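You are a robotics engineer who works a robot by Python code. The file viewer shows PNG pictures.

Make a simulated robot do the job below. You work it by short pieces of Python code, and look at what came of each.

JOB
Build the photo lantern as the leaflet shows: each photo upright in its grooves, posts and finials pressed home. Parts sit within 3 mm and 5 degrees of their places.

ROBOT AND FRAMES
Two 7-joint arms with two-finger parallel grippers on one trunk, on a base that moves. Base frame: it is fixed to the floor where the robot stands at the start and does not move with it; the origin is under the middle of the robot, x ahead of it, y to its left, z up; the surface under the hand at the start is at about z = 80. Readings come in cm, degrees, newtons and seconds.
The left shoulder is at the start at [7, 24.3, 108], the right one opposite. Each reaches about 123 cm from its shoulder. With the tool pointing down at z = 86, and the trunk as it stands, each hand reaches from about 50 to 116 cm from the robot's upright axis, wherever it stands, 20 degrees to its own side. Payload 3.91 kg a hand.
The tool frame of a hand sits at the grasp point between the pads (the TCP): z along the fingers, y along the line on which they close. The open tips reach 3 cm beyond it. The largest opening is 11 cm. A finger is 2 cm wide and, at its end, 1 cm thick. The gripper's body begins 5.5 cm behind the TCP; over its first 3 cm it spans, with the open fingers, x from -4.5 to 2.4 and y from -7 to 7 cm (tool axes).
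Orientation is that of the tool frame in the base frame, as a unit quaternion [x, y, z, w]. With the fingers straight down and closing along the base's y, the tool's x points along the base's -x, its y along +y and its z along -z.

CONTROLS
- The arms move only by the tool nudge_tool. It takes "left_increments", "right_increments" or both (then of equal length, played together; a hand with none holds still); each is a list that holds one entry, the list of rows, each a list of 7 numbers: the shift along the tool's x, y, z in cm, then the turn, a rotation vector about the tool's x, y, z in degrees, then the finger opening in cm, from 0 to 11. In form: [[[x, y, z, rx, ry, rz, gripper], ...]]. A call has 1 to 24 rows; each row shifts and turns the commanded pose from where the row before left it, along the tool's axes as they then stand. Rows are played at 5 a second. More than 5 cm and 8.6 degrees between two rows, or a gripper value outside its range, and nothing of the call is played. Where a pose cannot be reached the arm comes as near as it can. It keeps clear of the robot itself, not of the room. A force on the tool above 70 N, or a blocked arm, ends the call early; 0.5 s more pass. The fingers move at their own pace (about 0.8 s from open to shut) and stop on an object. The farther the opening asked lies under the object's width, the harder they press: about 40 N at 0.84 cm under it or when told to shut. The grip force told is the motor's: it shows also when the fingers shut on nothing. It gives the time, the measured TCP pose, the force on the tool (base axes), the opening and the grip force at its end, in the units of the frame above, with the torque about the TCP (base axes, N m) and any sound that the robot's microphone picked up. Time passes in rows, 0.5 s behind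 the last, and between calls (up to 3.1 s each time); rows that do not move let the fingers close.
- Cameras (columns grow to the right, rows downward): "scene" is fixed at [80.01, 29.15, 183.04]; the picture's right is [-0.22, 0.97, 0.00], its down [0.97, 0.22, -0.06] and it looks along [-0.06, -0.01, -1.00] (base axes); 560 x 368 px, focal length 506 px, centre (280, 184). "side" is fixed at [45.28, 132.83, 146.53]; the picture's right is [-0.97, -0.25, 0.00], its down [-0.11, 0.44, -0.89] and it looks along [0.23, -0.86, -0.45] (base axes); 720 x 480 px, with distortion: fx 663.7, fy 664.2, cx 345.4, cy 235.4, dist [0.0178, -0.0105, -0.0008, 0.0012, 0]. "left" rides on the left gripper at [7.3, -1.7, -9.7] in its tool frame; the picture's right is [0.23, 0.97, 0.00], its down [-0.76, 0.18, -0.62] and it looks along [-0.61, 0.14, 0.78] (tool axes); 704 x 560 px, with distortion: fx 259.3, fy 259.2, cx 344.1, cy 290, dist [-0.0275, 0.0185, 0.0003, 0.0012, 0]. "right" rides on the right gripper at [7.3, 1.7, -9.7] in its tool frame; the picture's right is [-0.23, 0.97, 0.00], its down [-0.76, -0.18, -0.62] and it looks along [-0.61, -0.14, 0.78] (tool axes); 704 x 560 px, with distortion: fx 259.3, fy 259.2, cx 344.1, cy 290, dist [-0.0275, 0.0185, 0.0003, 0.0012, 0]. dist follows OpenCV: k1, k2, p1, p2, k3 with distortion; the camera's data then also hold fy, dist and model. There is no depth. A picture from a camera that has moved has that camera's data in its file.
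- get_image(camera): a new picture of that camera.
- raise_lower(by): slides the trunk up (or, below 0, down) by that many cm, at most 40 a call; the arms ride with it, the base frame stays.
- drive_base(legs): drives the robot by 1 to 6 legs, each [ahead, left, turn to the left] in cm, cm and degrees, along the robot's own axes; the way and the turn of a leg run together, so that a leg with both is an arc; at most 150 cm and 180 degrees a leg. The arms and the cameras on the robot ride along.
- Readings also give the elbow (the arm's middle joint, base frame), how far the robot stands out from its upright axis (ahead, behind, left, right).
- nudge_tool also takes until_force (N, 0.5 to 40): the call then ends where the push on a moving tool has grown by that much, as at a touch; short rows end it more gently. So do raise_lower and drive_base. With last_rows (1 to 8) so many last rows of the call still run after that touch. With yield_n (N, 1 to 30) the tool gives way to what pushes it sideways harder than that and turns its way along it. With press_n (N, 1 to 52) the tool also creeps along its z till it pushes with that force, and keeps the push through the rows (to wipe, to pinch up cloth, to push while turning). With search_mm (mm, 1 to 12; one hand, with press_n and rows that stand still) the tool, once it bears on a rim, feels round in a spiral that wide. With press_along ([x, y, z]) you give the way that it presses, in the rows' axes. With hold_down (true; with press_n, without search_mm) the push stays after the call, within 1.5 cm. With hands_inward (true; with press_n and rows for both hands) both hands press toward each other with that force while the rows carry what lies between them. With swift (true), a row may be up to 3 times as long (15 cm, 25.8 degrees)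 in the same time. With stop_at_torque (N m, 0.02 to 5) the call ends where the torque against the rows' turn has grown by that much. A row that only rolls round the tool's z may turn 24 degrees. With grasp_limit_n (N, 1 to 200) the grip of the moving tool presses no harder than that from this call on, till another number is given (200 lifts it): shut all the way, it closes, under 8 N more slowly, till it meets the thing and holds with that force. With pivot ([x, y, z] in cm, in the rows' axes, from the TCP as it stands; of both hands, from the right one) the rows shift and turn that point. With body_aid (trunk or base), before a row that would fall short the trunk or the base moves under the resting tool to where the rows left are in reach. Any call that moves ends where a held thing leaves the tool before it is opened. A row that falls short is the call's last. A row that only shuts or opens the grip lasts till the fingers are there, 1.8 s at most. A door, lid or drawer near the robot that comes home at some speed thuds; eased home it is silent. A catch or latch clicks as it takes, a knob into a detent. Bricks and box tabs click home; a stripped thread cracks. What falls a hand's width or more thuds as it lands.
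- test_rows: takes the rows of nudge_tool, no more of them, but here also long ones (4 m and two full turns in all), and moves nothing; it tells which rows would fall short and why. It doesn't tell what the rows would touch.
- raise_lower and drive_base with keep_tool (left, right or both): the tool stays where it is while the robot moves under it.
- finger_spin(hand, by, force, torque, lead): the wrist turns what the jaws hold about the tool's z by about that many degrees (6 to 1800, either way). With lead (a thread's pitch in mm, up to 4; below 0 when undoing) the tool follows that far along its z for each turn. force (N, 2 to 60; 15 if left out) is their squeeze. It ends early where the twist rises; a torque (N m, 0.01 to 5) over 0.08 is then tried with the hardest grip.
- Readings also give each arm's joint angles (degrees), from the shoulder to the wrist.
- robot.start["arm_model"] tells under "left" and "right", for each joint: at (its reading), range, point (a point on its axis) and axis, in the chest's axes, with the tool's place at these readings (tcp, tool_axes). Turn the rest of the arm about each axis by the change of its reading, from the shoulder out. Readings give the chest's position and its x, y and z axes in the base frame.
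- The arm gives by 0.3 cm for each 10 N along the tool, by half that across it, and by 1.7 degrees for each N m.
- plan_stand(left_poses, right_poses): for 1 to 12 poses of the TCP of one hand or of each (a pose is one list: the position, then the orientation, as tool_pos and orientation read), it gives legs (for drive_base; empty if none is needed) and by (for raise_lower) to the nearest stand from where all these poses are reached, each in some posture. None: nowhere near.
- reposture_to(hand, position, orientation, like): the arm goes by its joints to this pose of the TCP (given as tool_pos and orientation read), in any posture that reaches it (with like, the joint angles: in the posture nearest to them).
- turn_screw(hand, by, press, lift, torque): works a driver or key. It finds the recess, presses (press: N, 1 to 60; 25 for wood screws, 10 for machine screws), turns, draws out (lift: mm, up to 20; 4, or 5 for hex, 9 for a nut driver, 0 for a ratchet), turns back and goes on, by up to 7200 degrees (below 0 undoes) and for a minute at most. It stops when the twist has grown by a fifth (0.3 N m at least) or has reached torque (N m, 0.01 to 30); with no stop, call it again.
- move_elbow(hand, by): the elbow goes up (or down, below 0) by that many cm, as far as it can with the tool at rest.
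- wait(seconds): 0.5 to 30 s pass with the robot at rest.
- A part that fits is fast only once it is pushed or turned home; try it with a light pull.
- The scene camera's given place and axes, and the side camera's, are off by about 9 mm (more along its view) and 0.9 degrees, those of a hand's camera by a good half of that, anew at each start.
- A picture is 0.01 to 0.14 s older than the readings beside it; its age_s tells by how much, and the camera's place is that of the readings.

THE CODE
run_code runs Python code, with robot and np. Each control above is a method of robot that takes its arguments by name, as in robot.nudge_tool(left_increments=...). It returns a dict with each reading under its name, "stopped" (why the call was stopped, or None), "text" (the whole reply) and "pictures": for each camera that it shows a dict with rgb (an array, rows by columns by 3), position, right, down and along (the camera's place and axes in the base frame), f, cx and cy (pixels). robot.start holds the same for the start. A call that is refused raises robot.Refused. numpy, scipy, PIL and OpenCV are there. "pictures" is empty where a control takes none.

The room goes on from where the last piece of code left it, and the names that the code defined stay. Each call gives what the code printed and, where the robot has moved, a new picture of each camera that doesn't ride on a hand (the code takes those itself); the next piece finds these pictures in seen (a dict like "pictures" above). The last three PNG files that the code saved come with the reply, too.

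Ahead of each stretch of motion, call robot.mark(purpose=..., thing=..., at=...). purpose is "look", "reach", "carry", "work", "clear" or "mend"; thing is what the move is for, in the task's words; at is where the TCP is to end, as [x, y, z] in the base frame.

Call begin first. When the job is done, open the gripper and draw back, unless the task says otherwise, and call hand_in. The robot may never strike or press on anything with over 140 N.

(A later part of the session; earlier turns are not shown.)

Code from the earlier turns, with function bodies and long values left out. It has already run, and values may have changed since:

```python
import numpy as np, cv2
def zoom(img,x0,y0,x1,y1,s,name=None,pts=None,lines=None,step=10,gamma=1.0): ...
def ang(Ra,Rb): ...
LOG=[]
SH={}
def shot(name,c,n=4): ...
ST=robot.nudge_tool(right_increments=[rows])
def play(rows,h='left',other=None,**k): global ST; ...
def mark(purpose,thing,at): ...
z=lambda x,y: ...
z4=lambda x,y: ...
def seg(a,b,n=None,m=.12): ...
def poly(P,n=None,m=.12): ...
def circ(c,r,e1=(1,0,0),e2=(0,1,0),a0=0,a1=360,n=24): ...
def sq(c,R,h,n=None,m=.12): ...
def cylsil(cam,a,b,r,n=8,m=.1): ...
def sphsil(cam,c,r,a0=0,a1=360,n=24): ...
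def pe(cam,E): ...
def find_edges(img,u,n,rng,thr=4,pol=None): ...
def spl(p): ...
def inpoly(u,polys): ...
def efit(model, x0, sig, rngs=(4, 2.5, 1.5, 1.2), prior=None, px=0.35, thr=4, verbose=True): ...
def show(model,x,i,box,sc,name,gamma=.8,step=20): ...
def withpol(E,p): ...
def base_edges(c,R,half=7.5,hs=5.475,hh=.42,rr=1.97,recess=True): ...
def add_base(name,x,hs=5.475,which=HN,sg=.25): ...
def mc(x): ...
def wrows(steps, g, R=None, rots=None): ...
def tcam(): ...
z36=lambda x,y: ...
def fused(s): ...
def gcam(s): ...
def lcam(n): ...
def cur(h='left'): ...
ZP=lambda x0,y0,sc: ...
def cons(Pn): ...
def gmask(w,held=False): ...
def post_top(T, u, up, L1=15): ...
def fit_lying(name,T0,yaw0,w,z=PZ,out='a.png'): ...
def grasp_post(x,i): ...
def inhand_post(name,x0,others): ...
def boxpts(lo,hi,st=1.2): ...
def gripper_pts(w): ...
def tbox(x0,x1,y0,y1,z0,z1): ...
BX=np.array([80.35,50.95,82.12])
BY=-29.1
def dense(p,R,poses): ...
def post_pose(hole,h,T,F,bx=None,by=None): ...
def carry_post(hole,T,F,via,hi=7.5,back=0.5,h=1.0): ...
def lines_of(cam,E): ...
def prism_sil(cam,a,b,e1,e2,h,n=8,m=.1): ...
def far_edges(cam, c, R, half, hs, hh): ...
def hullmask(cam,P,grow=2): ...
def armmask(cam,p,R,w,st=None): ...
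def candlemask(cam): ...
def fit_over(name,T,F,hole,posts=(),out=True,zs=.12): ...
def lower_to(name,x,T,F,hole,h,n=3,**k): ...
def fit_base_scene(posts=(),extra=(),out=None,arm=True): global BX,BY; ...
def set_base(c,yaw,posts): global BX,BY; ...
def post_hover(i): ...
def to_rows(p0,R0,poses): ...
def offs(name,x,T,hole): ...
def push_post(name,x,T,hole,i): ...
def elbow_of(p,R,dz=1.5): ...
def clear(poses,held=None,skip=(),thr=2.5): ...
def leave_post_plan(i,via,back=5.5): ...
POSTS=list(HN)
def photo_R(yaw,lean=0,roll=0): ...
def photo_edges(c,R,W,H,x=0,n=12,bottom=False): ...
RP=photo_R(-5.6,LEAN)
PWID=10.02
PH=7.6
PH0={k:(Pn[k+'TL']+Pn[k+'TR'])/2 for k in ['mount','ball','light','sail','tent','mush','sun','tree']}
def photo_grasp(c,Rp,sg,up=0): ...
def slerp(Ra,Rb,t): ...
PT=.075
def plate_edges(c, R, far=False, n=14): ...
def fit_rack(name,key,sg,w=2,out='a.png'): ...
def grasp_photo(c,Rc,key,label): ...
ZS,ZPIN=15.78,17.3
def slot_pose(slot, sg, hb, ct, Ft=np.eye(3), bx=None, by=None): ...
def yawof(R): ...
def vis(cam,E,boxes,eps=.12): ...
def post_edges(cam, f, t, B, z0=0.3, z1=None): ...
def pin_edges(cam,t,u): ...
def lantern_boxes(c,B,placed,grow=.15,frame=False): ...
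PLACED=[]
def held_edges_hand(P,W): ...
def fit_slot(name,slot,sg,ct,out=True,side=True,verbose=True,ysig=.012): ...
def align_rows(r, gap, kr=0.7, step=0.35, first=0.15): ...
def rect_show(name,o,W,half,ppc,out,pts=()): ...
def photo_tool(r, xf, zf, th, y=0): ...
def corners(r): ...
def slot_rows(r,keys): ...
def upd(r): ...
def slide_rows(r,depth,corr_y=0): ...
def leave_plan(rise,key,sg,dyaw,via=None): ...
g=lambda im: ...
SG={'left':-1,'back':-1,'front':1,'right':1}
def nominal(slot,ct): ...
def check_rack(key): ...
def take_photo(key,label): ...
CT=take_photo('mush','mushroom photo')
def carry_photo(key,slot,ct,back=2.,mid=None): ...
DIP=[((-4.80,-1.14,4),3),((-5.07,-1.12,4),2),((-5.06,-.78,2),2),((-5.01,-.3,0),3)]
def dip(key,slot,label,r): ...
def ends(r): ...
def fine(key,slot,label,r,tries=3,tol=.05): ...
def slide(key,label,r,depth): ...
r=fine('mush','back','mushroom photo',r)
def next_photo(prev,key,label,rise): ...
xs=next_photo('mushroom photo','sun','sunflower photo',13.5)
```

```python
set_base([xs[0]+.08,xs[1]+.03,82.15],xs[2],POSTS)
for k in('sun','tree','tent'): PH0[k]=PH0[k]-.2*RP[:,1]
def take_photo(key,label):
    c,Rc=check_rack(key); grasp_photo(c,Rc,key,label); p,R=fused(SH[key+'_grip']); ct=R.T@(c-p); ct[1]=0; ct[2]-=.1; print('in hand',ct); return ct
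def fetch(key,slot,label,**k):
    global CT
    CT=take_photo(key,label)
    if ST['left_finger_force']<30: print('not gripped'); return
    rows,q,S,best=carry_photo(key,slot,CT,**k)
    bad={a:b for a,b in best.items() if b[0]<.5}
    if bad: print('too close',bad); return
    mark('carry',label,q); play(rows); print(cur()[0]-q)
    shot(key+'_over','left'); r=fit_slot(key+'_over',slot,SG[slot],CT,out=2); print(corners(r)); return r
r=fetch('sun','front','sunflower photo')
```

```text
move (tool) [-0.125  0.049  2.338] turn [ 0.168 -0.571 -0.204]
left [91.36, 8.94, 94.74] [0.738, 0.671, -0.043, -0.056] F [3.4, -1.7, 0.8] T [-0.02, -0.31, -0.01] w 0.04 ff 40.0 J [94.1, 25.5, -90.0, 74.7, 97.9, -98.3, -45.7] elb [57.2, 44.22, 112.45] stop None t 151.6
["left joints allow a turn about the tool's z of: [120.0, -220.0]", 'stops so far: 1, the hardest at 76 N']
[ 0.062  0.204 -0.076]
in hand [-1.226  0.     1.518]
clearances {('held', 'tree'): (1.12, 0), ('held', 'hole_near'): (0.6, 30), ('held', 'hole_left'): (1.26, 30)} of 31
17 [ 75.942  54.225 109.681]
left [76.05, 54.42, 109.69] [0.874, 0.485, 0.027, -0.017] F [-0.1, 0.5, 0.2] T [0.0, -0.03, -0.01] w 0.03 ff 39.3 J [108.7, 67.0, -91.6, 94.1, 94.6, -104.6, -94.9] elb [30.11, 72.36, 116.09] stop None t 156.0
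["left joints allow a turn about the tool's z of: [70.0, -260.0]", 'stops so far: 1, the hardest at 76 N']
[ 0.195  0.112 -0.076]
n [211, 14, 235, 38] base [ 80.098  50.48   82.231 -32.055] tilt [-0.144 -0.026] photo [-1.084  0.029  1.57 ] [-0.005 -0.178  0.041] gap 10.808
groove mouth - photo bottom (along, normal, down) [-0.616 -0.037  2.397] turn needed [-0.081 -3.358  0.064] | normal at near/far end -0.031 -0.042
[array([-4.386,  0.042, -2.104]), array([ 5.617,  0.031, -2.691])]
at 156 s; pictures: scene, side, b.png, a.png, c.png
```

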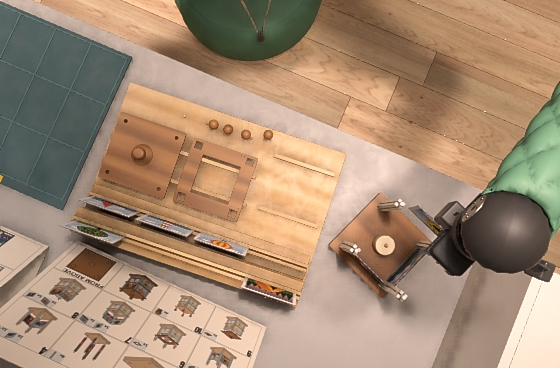

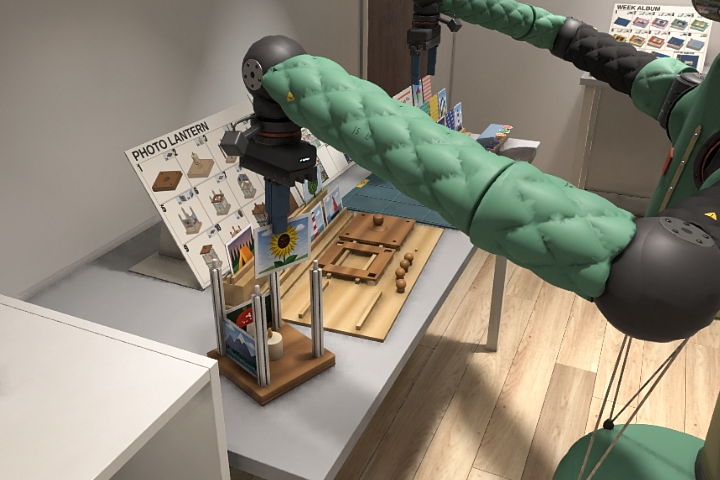

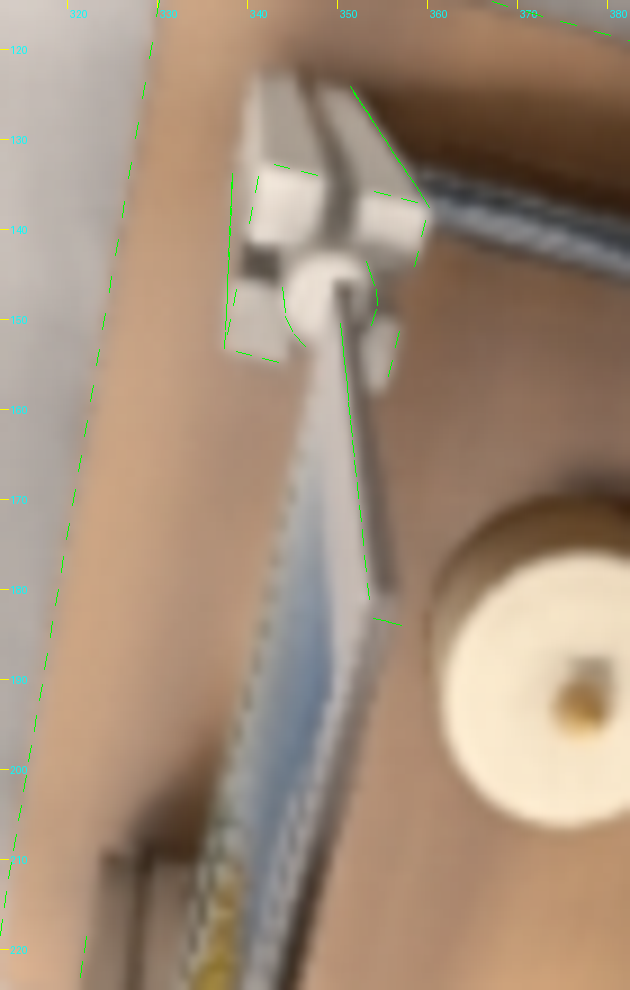

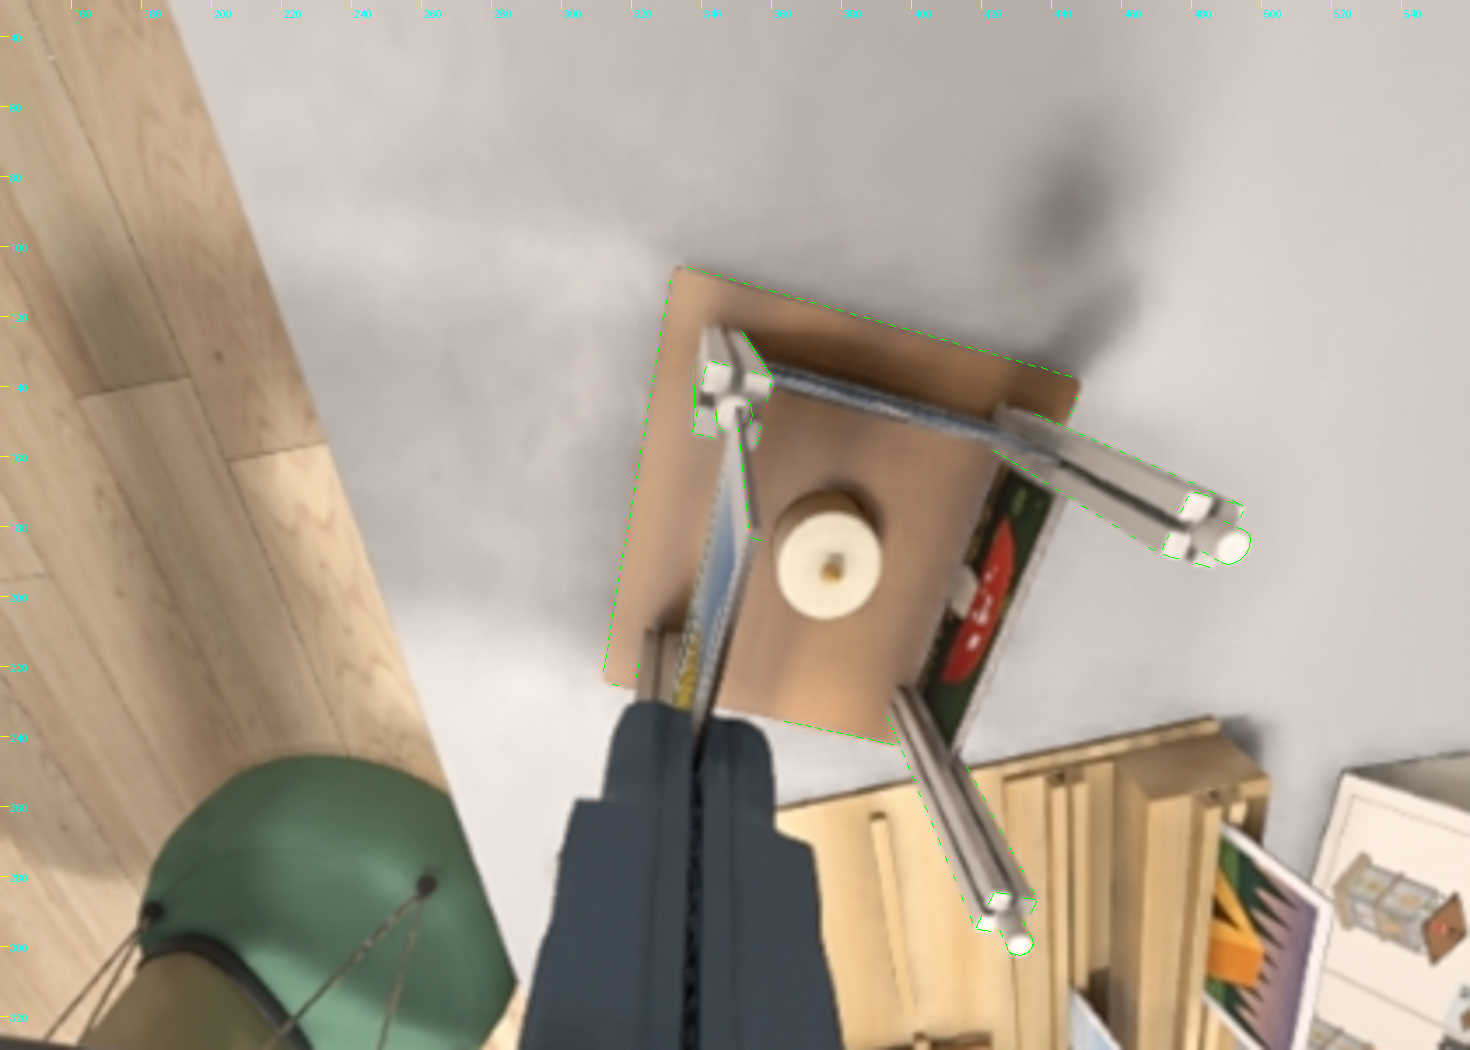

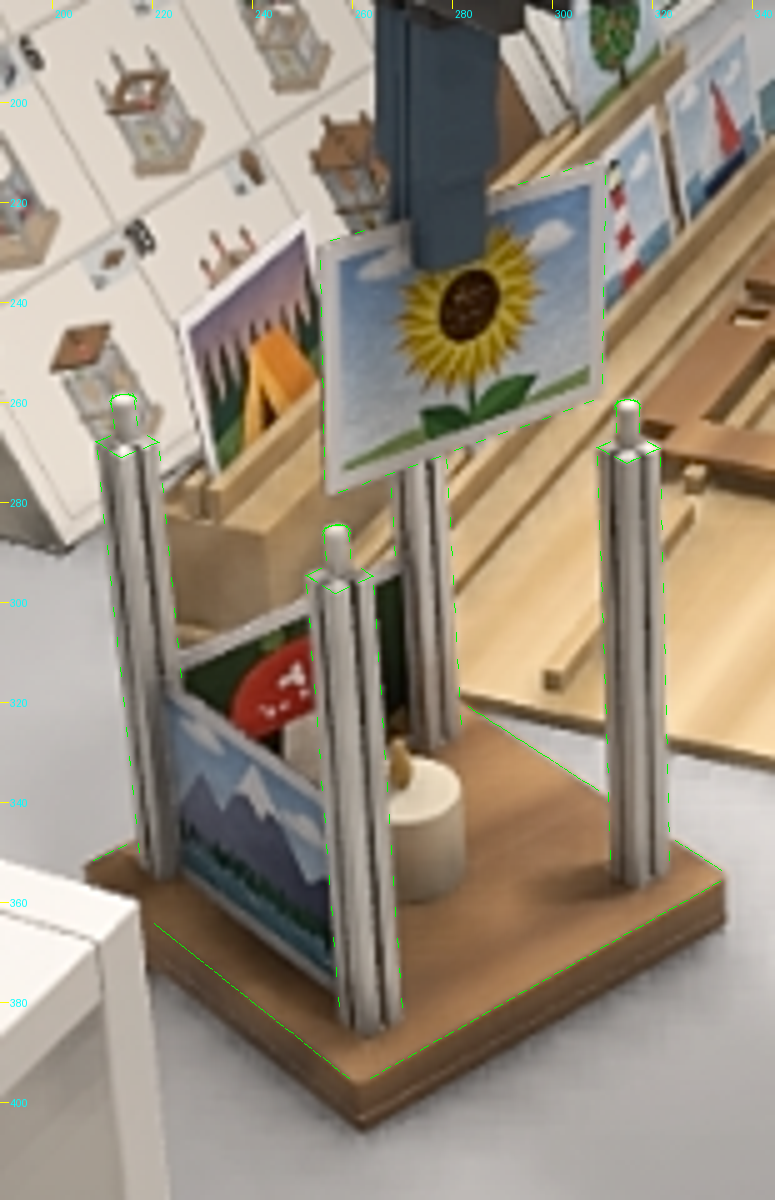

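```python
def held_edges_hand(P,W): return np.vstack([seg(P(W,-PT,0),P(W,-PT,PH-1),14,.06),seg(P(W,-PT*.4,0),P(W,PT*.4,0),3,.1),seg(P(W,-PT*.4,PH),P(W,PT*.4,PH),2,.1)])
r=fit_slot('sun_over','front',1,np.array([-1.02,0,1.6]),out=False); print(corners(r),lcam('sun_over').proj(r['p']+r['R']@(r['ct']+r['Ft']@np.array([PWID/2,0,PH]))))
r=dip('sun','front','sunflower photo',r)
if ST['stopped'] is None and r['d'][2]<.8:
    r=fine('sun','front','sunflower photo',r)
    if ends(r)<.05: slide('sun','sunflower photo',r,ZS)
```

```text
n [206, 19, 235, 38] base [ 80.101  50.486  82.218 -32.06 ] tilt [-0.133 -0.032] photo [-0.986  0.004  1.584] [ 0.018 -0.366  0.022] gap 10.806
groove mouth - photo bottom (along, normal, down) [-0.686 -0.008  2.398] turn needed [-0.105 -3.182  0.081] | normal at near/far end -0.001 -0.015
[array([-4.316,  0.015, -2.12 ]), array([ 5.688,  0.001, -2.676])] [350.936 145.578]
left [76.0, 54.12, 107.56] [0.874, 0.485, 0.002, -0.002] F [0.4, -0.9, 0.1] T [0.0, 0.03, -0.02] w 0.03 ff 39.7 J [106.6, 67.5, -91.1, 93.9, 96.7, -103.4, -94.9] elb [30.4, 72.76, 115.09] stop None t 158.5
["left joints allow a turn about the tool's z of: [70.0, -270.0]", 'stops so far: 1, the hardest at 76 N']
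n [231, 17, 220, 36] base [ 79.935  50.547  82.267 -31.255] tilt [0.17  0.124] photo [-0.951 -0.009  1.524] [ 0.023 -0.115  0.003] gap 10.81
groove mouth - photo bottom (along, normal, down) [-0.152 -0.171  0.422] turn needed [-0.263 -0.342 -0.618] | normal at near/far end -0.225 -0.117
[array([-4.857,  0.117, -0.392]), array([ 5.162,  0.225, -0.452])]
left [75.62, 54.13, 107.34] [0.872, 0.489, 0.004, -0.002] F [0.6, 0.6, 0.1] T [0.08, -0.03, -0.02] w 0.03 ff 39.3 J [106.6, 67.8, -91.0, 94.3, 96.7, -103.4, -94.2] elb [29.83, 73.04, 114.83] stop None t 159.5
["left joints allow a turn about the tool's z of: [70.0, -260.0]", 'stops so far: 1, the hardest at 76 N']
n [228, 17, 216, 36] base [ 79.858  50.492  82.202 -31.015] tilt [-0.066 -0.009] photo [-0.965 -0.005  1.557] [ 0.023 -0.232  0.01 ] gap 10.809
groove mouth - photo bottom (along, normal, down) [-0.061 -0.029  0.294] turn needed [-0.028 -0.207 -0.347] | normal at near/far end -0.060 0.001
left [75.66, 54.04, 107.54] [0.872, 0.489, 0.004, -0.002] F [-0.9, 0.2, 0.2] T [0.09, -0.02, 0.01] w 0.03 ff 39.2 J [106.5, 67.7, -91.0, 94.4, 96.7, -103.4, -94.2] elb [29.83, 73.04, 114.83] stop None t 160.3
["left joints allow a turn about the tool's z of: [70.0, -260.0]", 'stops so far: 1, the hardest at 76 N']
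n [227, 17, 217, 36] base [ 79.837  50.401  82.294 -30.939] tilt [-0.093 -0.022] photo [-0.967 -0.006  1.558] [ 0.021 -0.233  0.012] gap 10.813
groove mouth - photo bottom (along, normal, down) [-0.053 -0.06   0.224] turn needed [-0.022 -0.23  -0.46 ] | normal at near/far end -0.100 -0.020
left [75.63, 54.18, 107.44] [0.87, 0.493, 0.003, -0.003] F [0.4, 0.3, 0.5] T [0.04, -0.02, 0.04] w 0.03 ff 39.7 J [106.5, 67.9, -91.0, 94.6, 96.6, -103.4, -93.6] elb [29.83, 73.04, 114.83] stop None t 160.8
["left joints allow a turn about the tool's z of: [70.0, -260.0]", 'stops so far: 1, the hardest at 76 N']
n [221, 17, 216, 37] base [ 79.858  50.561  82.298 -30.422] tilt [-0.112 -0.075] photo [-0.961 -0.007  1.546] [ 0.035 -0.275  0.014] gap 10.803
groove mouth - photo bottom (along, normal, down) [-0.046 -0.038  0.181] turn needed [-0.051 -0.262 -0.397] | normal at near/far end -0.072 -0.003
at 161 s; pictures: scene, side, b.png
```

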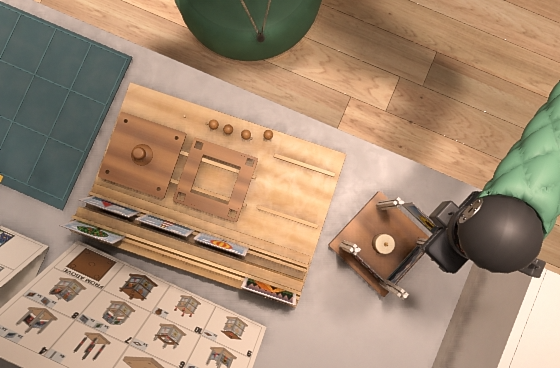

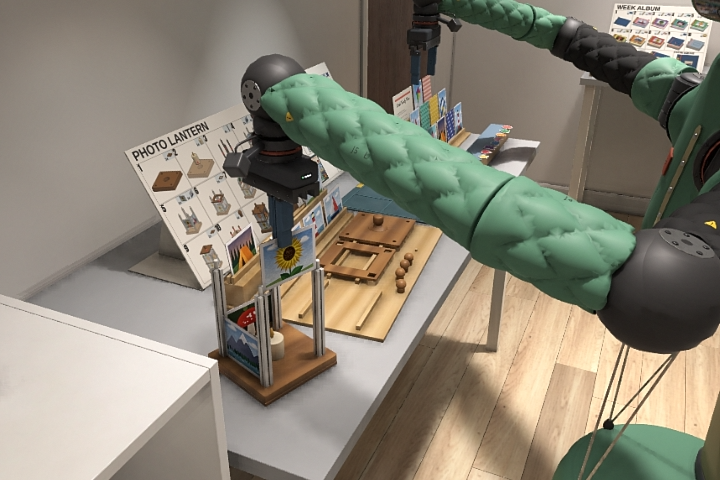

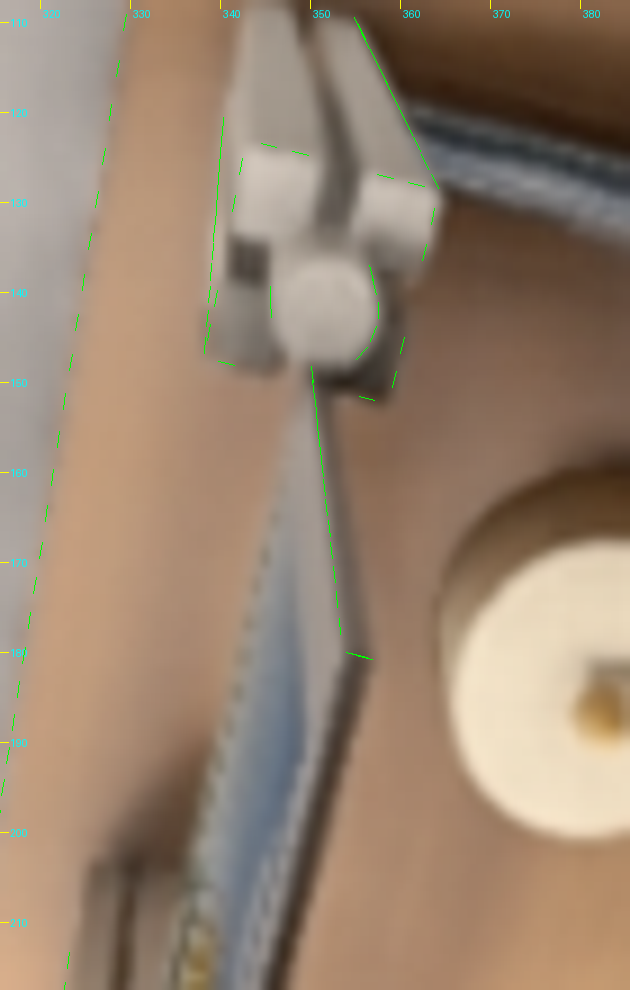

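```python
def fine(key,slot,label,r,tries=2,tol=.05):
    for i in range(tries):
        if ends(r)<tol: break
        r2=dict(r); r2['rv']=r['rv']*[0,0,1]; d=r['d'].copy(); d[0]=min(0,d[0]+.07) if d[0]<0 else max(0,d[0]+.02); r2['d']=d
        gap=float(np.clip(r['d'][2]-.1,.18,1)) if r['d'][2]>.2 else max(r['d'][2],.12)
        rows,q=align_rows(r2,gap,kr=1); tot=np.sum(rows,0); rows=[[float(v/2) for v in tot[:6]]+[0]]*2
        mark('carry',label,q); play(rows,until_force=4.5)
        n=f'{key}_fine{len(LOG)}'; shot(n,'left'); r=fit_slot(n,slot,SG[slot],r['ct']*[1,0,1]); upd(r)
    return r
r=fine('sun','front','sunflower photo',r,tries=1)
if ends(r)<.055: slide('sun','sunflower photo',r,ZS)
```

```text
left [75.54, 54.06, 107.23] [0.868, 0.497, 0.005, -0.004] F [1.0, 1.0, 1.3] T [0.04, -0.04, 0.0] w 0.03 ff 39.7 J [106.5, 67.9, -91.0, 94.7, 96.5, -103.4, -93.1] elb [29.78, 73.1, 114.84] stop None t 161.4
["left joints allow a turn about the tool's z of: [70.0, -260.0]", 'stops so far: 1, the hardest at 76 N']
n [232, 17, 217, 36] base [ 79.818  50.45   82.234 -30.492] tilt [-0.117 -0.024] photo [-0.959 -0.008  1.555] [ 0.024 -0.215  0.014] gap 10.814
groove mouth - photo bottom (along, normal, down) [-0.066  0.026  0.095] turn needed [-0.098 -0.313  0.123] | normal at near/far end 0.037 0.015
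left [75.38, 54.01, 91.32] [0.868, 0.497, 0.004, -0.004] F [-1.0, 1.7, -0.1] T [0.02, -0.01, 0.02] w 0.03 ff 39.1 J [96.1, 70.2, -94.7, 98.2, 91.4, -90.5, -92.5] elb [28.67, 73.79, 110.37] stop stopped in row 21 (left hand): the force on the tool changed by as much as was asked; the commanded pose now lies on the row's line, as far along as the tool got t 170.0
["left joints allow a turn about the tool's z of: [80.0, -260.0]", 'stops so far: 1, the hardest at 76 N', "stopped in row 21 (left hand): the force on the tool changed by as much as was asked; the commanded pose now lies on the row's line, as far along as the tool got"]
end - planned [-0.095 -0.101 -0.031]
at 170 s; pictures: scene, side, b.png, c.png
```

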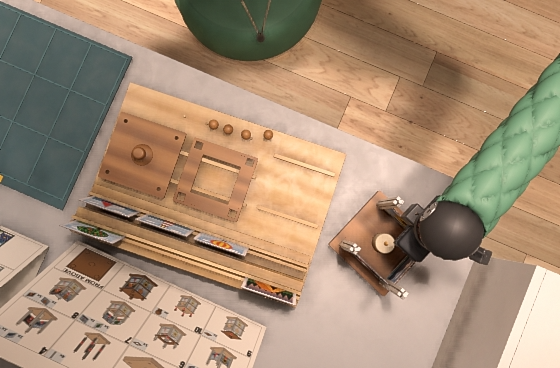

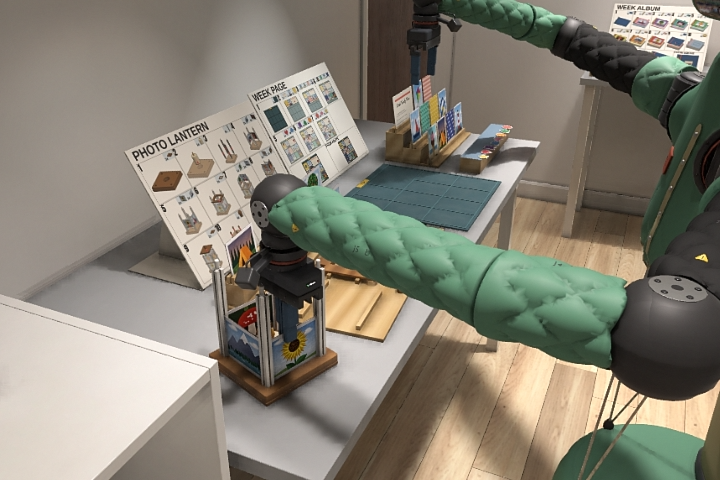

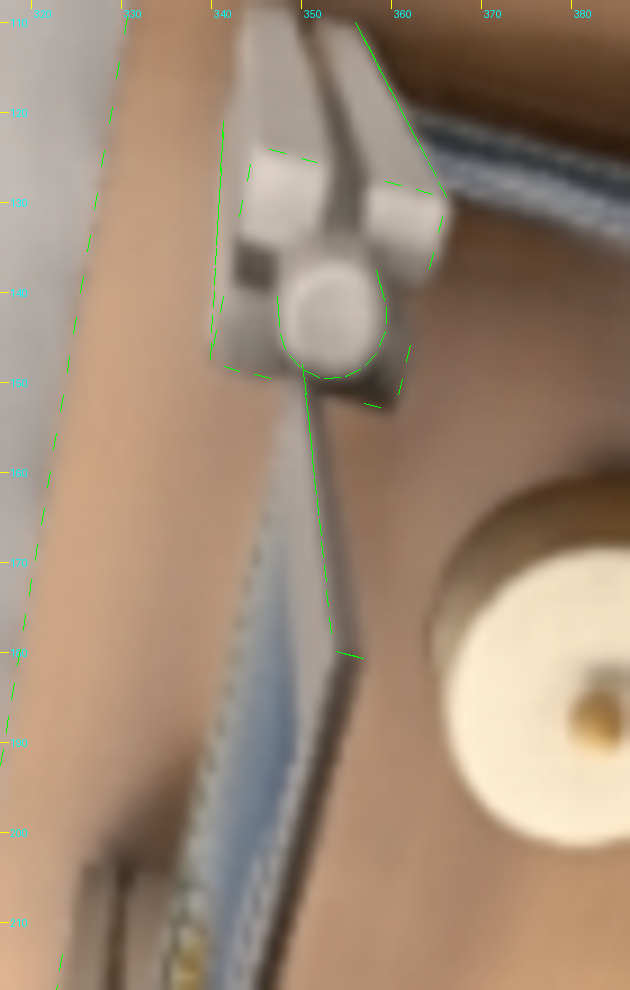

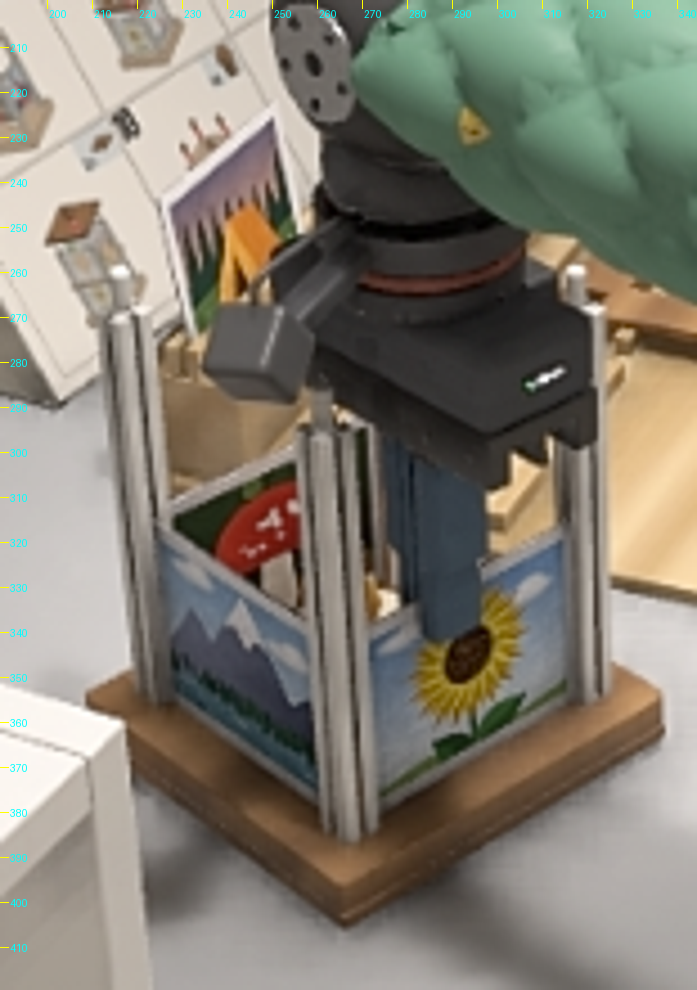

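```python
PLACED.append(('front',0))
xs=next_photo('sunflower photo','sail','sailboat photo',13.5)
```

```text
clearances {('fing', 'tree'): (1.46, 32), ('fing', 'sail'): (1.45, 33)} of 34
17 8.512579703242137 2.0986963714463216
left [75.38, 54.01, 104.97] [0.868, 0.497, 0.004, -0.004] F [0.4, 0.2, -0.3] T [-0.01, -0.01, 0.03] w 1.62 ff 0.1 J [102.8, 68.7, -89.1, 95.9, 95.3, -102.0, -92.7] elb [29.47, 73.19, 113.77] stop None t 171.9
["left joints allow a turn about the tool's z of: [80.0, -260.0]", 'stops so far: 1, the hardest at 76 N']
left [85.79, -1.91, 93.42] [0.74, 0.669, -0.051, -0.054] F [0.3, 0.2, 0.5] T [-0.03, -0.01, -0.01] w 2.01 ff 0.1 J [96.3, 20.0, -94.1, 79.5, 102.8, -93.7, -36.4] elb [58.87, 39.15, 113.51] stop None t 176.3
["left joints allow a turn about the tool's z of: [130.0, -230.0]", 'stops so far: 1, the hardest at 76 N']
[ 0.2   -0.095  0.137] 0.27169146915968373
fit [(86, 0.08)] x [ 79.663  50.535 -30.504] sd [0.012 0.011 0.133]
at 176 s; pictures: scene, side, a.png
```

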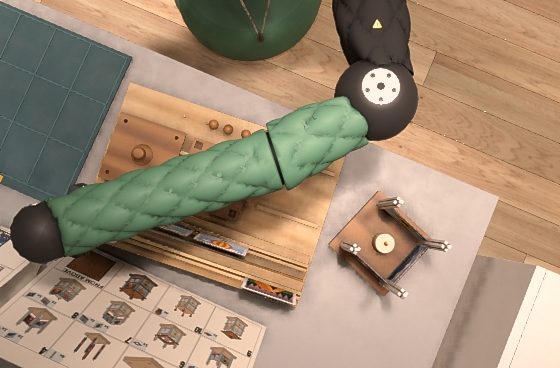

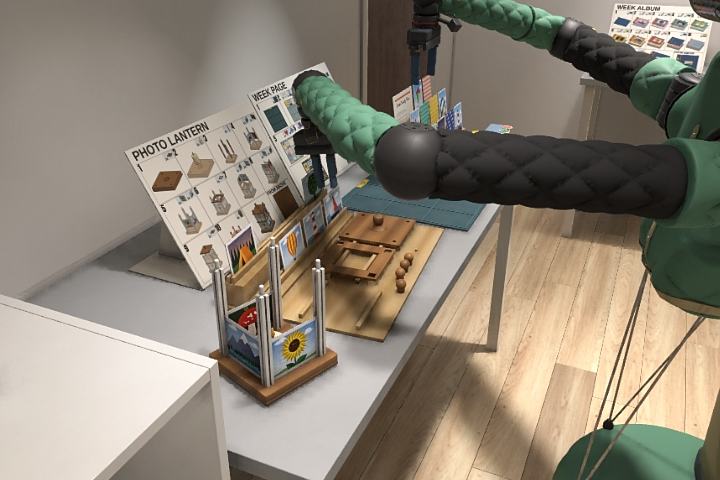

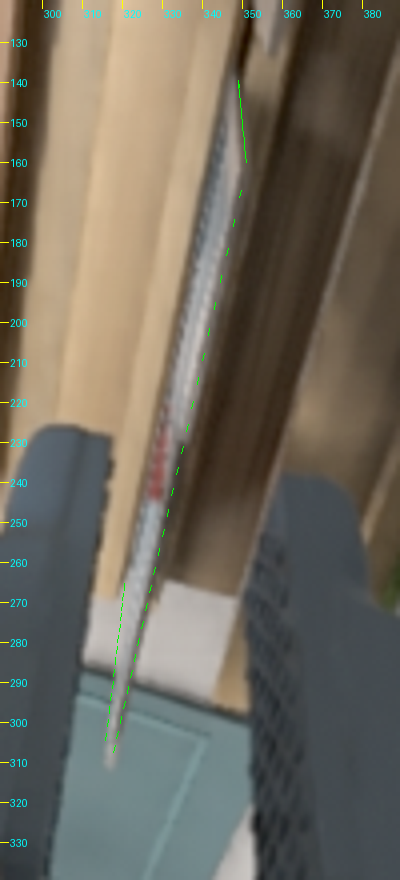

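```python
set_base([xs[0]+.1,xs[1]+.0,82.18],xs[2],POSTS)
def take_photo(key,label):
    c,Rc=check_rack(key); grasp_photo(c-Rc[:,1]*.1,Rc,key,label); p,R=fused(SH[key+'_grip']); ct=R.T@(c-p); ct[1]=0; ct[2]-=.1; print('in hand',ct); return ct
r=fetch('sail','right','sailboat photo')
```

```text
move (tool) [ 0.082 -0.287  2.666] turn [ 0.032  0.173 -0.207]
left [85.0, -1.62, 90.96] [0.74, 0.669, -0.049, -0.051] F [3.7, -0.4, 0.1] T [-0.06, -0.34, 0.07] w 0.0 ff 39.8 J [94.8, 20.7, -94.4, 81.3, 101.2, -92.2, -35.4] elb [58.97, 39.8, 112.07] stop None t 178.6
["left joints allow a turn about the tool's z of: [130.0, -210.0]", 'stops so far: 1, the hardest at 76 N']
[-0.127  0.152  0.135]
in hand [-1.133  0.     1.718]
clearances {('held', 'light'): (1.24, 1), ('held', 'hole_right'): (0.6, 34), ('held', 'hole_near'): (1.26, 34)} of 35
19 [ 76.396  46.233 109.904]
left [76.14, 46.03, 109.99] [0.263, 0.964, 0.011, -0.04] F [0.2, 0.0, -0.4] T [0.0, -0.02, 0.0] w 0.0 ff 39.3 J [111.2, 61.3, -95.7, 95.4, 101.5, -106.2, 4.3] elb [34.24, 70.01, 118.63] stop None t 183.2
["left joints allow a turn about the tool's z of: [170.0, -170.0]", 'stops so far: 1, the hardest at 76 N']
[-0.033 -0.115  0.04 ]
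n [197, 19, 251, 34] base [ 79.845  50.478  82.197 -30.453] tilt [ 0.063 -0.214] photo [-1.187  0.009  1.724] [ 0.005  0.067 -0.006] gap 10.826
groove mouth - photo bottom (along, normal, down) [-0.341  0.053  2.596] turn needed [ 0.168 -4.663  0.052] | normal at near/far end 0.057 0.048
[array([-4.652, -0.048, -2.189]), array([ 5.335, -0.058, -3.004])]
at 183 s; pictures: scene, side, b.png, a.png, c.png
```

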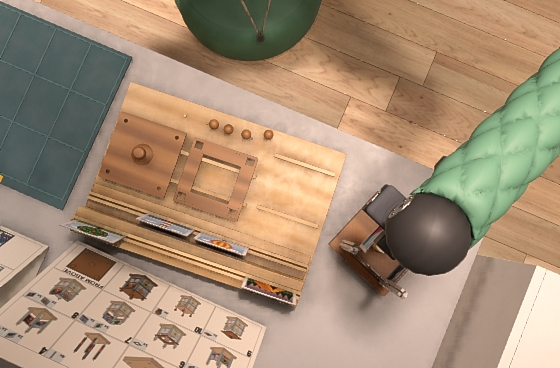

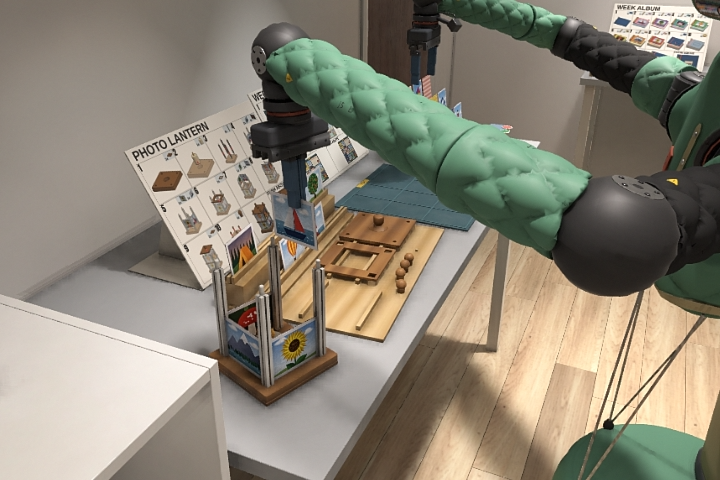

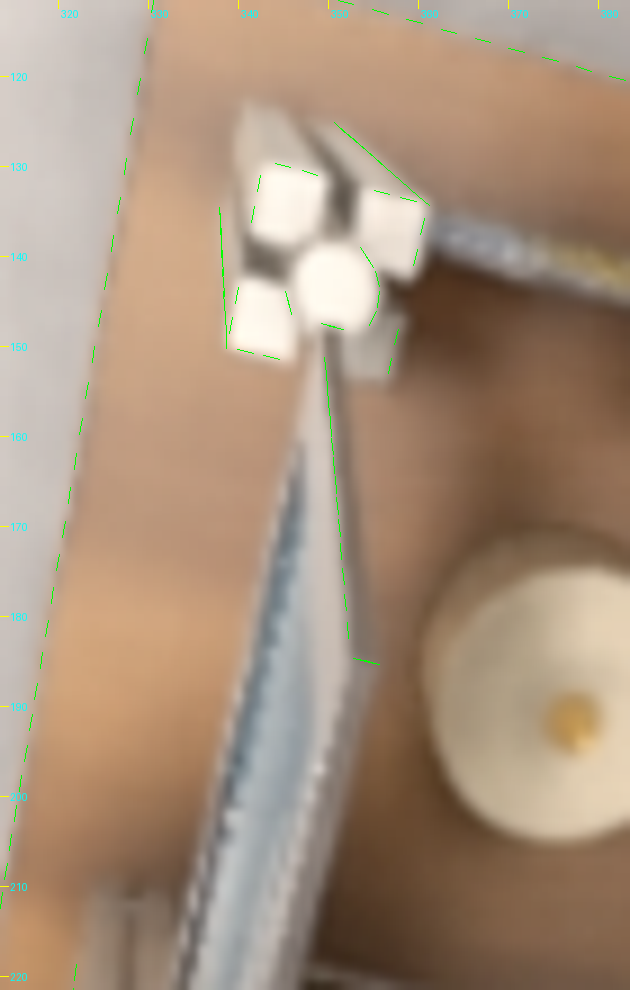

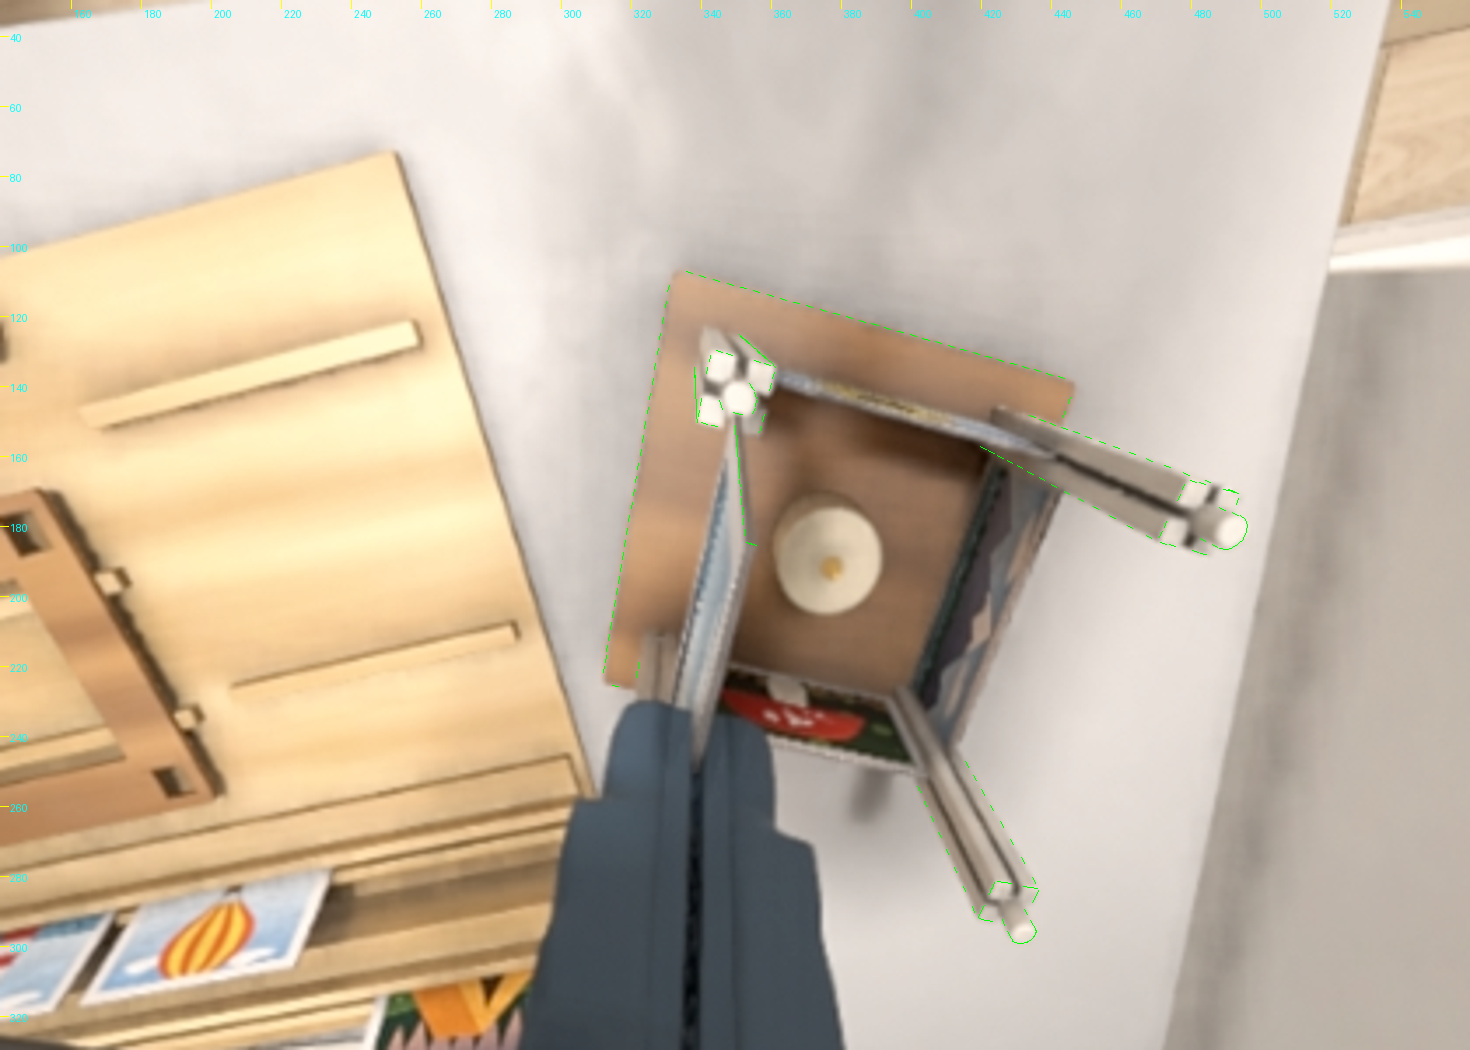

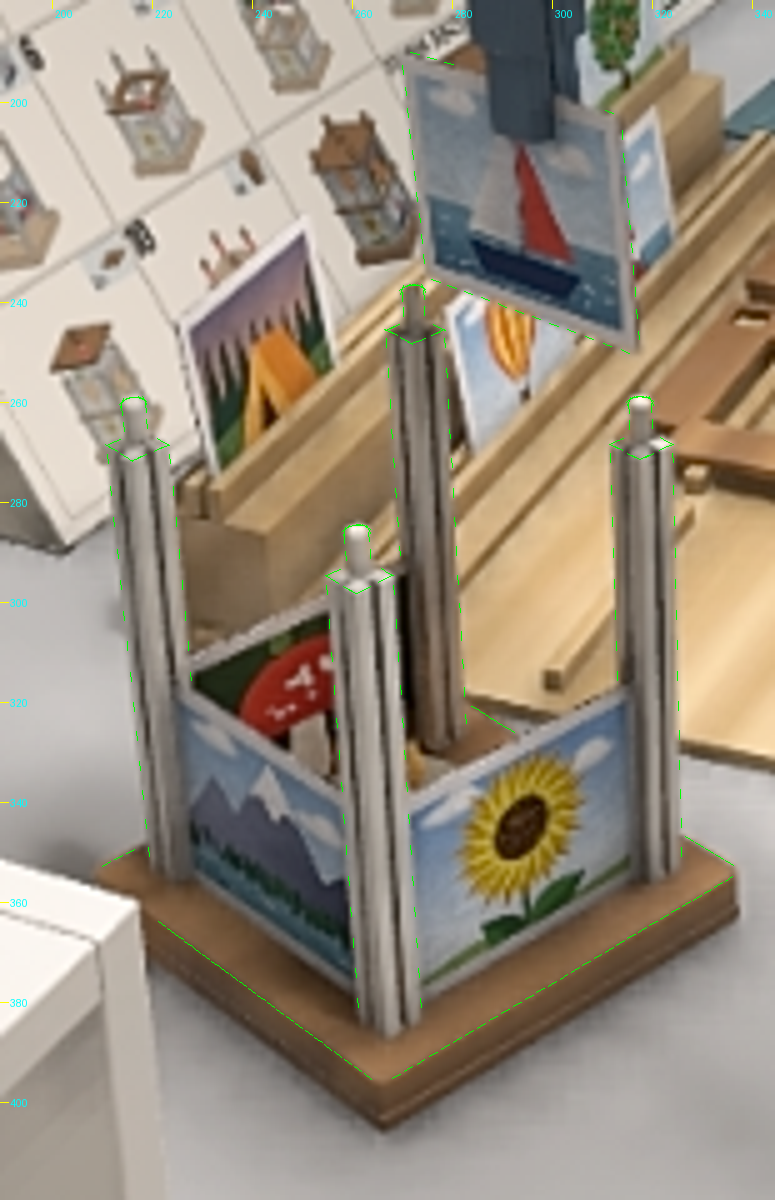

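```python
import inspect
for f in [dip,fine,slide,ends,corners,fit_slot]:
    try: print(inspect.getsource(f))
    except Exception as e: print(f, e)
print(r.keys()); print({k:(np.round(v,2) if isinstance(v,(np.ndarray,float)) else type(v)) for k,v in r.items()})
print(cur(), BX, BY, PLACED)
```

```text
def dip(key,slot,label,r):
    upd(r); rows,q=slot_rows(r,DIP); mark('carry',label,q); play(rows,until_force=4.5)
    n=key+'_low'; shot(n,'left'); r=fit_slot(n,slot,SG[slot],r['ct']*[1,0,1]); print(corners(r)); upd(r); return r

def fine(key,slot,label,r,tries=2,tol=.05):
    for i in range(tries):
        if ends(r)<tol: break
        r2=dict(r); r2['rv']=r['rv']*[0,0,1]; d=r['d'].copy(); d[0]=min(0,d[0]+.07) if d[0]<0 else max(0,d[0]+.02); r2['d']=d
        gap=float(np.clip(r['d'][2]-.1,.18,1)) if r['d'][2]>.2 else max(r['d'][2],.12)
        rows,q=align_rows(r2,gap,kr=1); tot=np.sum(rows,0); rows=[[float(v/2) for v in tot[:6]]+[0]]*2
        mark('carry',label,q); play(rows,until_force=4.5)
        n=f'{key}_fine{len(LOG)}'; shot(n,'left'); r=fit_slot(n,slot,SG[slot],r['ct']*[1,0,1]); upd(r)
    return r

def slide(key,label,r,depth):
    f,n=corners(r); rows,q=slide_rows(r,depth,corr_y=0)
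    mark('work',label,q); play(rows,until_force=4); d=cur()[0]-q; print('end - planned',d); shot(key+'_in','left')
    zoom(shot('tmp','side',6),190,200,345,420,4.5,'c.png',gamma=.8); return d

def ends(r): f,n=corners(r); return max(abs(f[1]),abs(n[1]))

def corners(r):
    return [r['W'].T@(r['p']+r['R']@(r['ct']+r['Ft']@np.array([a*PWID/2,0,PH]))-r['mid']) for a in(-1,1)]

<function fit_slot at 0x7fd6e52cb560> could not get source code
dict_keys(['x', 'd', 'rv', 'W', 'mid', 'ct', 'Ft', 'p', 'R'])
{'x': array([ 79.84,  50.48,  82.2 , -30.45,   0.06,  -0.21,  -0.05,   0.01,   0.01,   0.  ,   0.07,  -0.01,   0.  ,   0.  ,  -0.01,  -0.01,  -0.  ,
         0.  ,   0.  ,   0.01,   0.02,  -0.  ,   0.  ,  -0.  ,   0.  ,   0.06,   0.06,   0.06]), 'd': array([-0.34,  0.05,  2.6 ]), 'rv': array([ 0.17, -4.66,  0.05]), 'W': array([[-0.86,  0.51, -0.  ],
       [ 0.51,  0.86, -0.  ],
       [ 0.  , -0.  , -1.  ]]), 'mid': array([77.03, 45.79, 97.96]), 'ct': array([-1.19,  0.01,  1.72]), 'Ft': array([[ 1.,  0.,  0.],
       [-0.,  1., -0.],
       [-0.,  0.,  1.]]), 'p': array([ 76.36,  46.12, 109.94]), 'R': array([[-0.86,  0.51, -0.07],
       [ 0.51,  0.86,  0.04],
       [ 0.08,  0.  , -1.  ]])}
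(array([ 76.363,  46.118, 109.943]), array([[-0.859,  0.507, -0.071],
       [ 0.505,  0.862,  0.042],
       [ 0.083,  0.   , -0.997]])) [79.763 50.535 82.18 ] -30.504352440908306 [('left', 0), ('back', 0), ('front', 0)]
at 183 s; pictures: none, as the robot has not moved
```

```python
r=dip('sail','right','sailboat photo',r)
print(LOG[-1].get('stopped') if isinstance(LOG[-1],dict) else LOG[-1]); print(r['d'],r['rv'],ends(r))
```

```text
left [75.82, 46.27, 107.64] [0.264, 0.965, -0.004, 0.0] F [0.3, 0.4, 0.2] T [-0.04, -0.04, -0.01] w 0.0 ff 40.0 J [110.0, 63.9, -95.7, 98.2, 100.6, -100.3, 4.3] elb [32.68, 71.21, 117.3] stop None t 185.8
["left joints allow a turn about the tool's z of: [170.0, -170.0]", 'stops so far: 1, the hardest at 76 N']
n [200, 17, 239, 35] base [ 79.802  50.417  82.198 -29.601] tilt [-0.009 -0.174] photo [-1.19   0.009  1.72 ] [0.004 0.05  0.002] gap 10.832
groove mouth - photo bottom (along, normal, down) [-0.026  0.033  0.353] turn needed [-0.289  0.239 -0.871] | normal at near/far end -0.043 0.109
[array([-4.984, -0.109, -0.374]), array([ 5.035,  0.043, -0.332])]
None
[-0.026  0.033  0.353] [-0.289  0.239 -0.871] 0.10911893798668383
at 186 s; pictures: scene, side, b.png
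```

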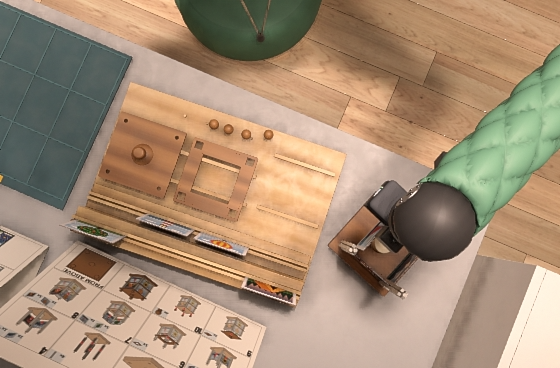

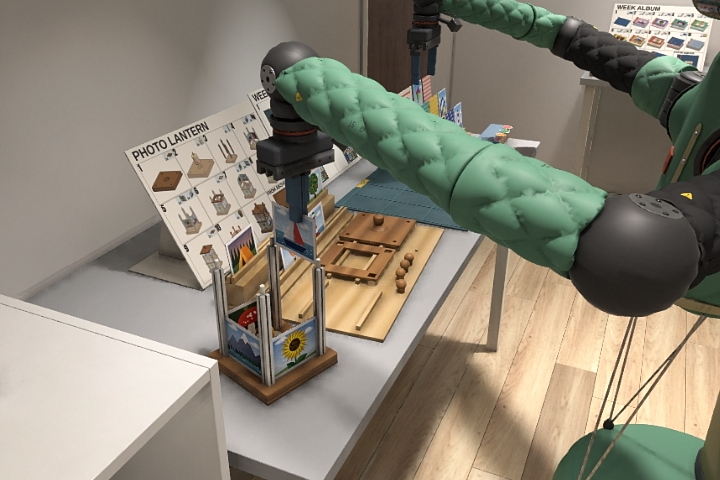

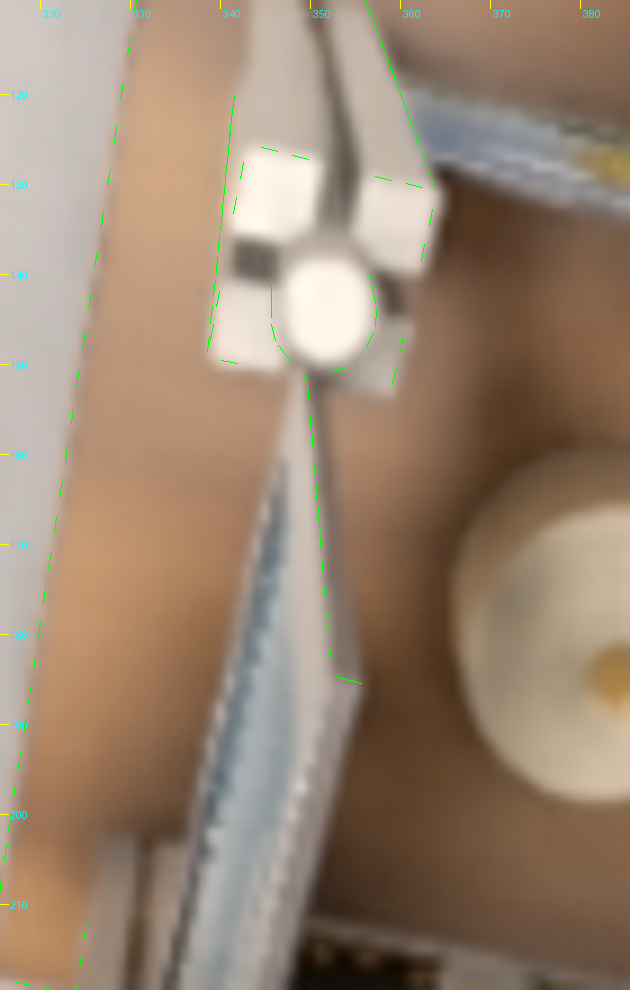

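```python
r=fine('sail','right','sailboat photo',r)
print(corners(r), ends(r))
```

```text
left [75.99, 46.33, 107.62] [0.257, 0.966, -0.005, 0.0] F [0.1, -0.7, -0.5] T [0.01, -0.02, -0.01] w 0.0 ff 39.6 J [109.9, 64.0, -95.7, 98.0, 100.5, -100.3, 4.8] elb [32.63, 71.35, 117.03] stop None t 186.7
["left joints allow a turn about the tool's z of: [170.0, -170.0]", 'stops so far: 1, the hardest at 76 N']
n [206, 17, 238, 35] base [ 79.818  50.288  82.239 -29.635] tilt [ 0.056 -0.218] photo [-1.186  0.007  1.708] [ 0.006  0.03  -0.   ] gap 10.833
groove mouth - photo bottom (along, normal, down) [-0.01  -0.164  0.282] turn needed [-0.366  0.334 -0.037] | normal at near/far end -0.167 -0.161
left [75.85, 45.99, 107.59] [0.257, 0.966, -0.004, 0.0] F [0.1, -0.4, -0.2] T [0.01, -0.01, 0.01] w 0.0 ff 39.4 J [109.8, 63.9, -95.6, 98.2, 100.5, -100.2, 5.1] elb [32.63, 71.35, 117.03] stop None t 187.3
["left joints allow a turn about the tool's z of: [170.0, -170.0]", 'stops so far: 1, the hardest at 76 N']
n [199, 17, 240, 34] base [ 79.858  50.254  82.245 -29.643] tilt [-0.003 -0.205] photo [-1.182  0.006  1.714] [ 0.015  0.162 -0.005] gap 10.832
groove mouth - photo bottom (along, normal, down) [-0.034  0.059  0.225] turn needed [-0.294  0.153 -0.129] | normal at near/far end 0.048 0.071
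[array([-4.976, -0.071, -0.239]), array([ 5.044, -0.048, -0.212])] 0.07053419797184601
at 187 s; pictures: scene, side, b.png
```

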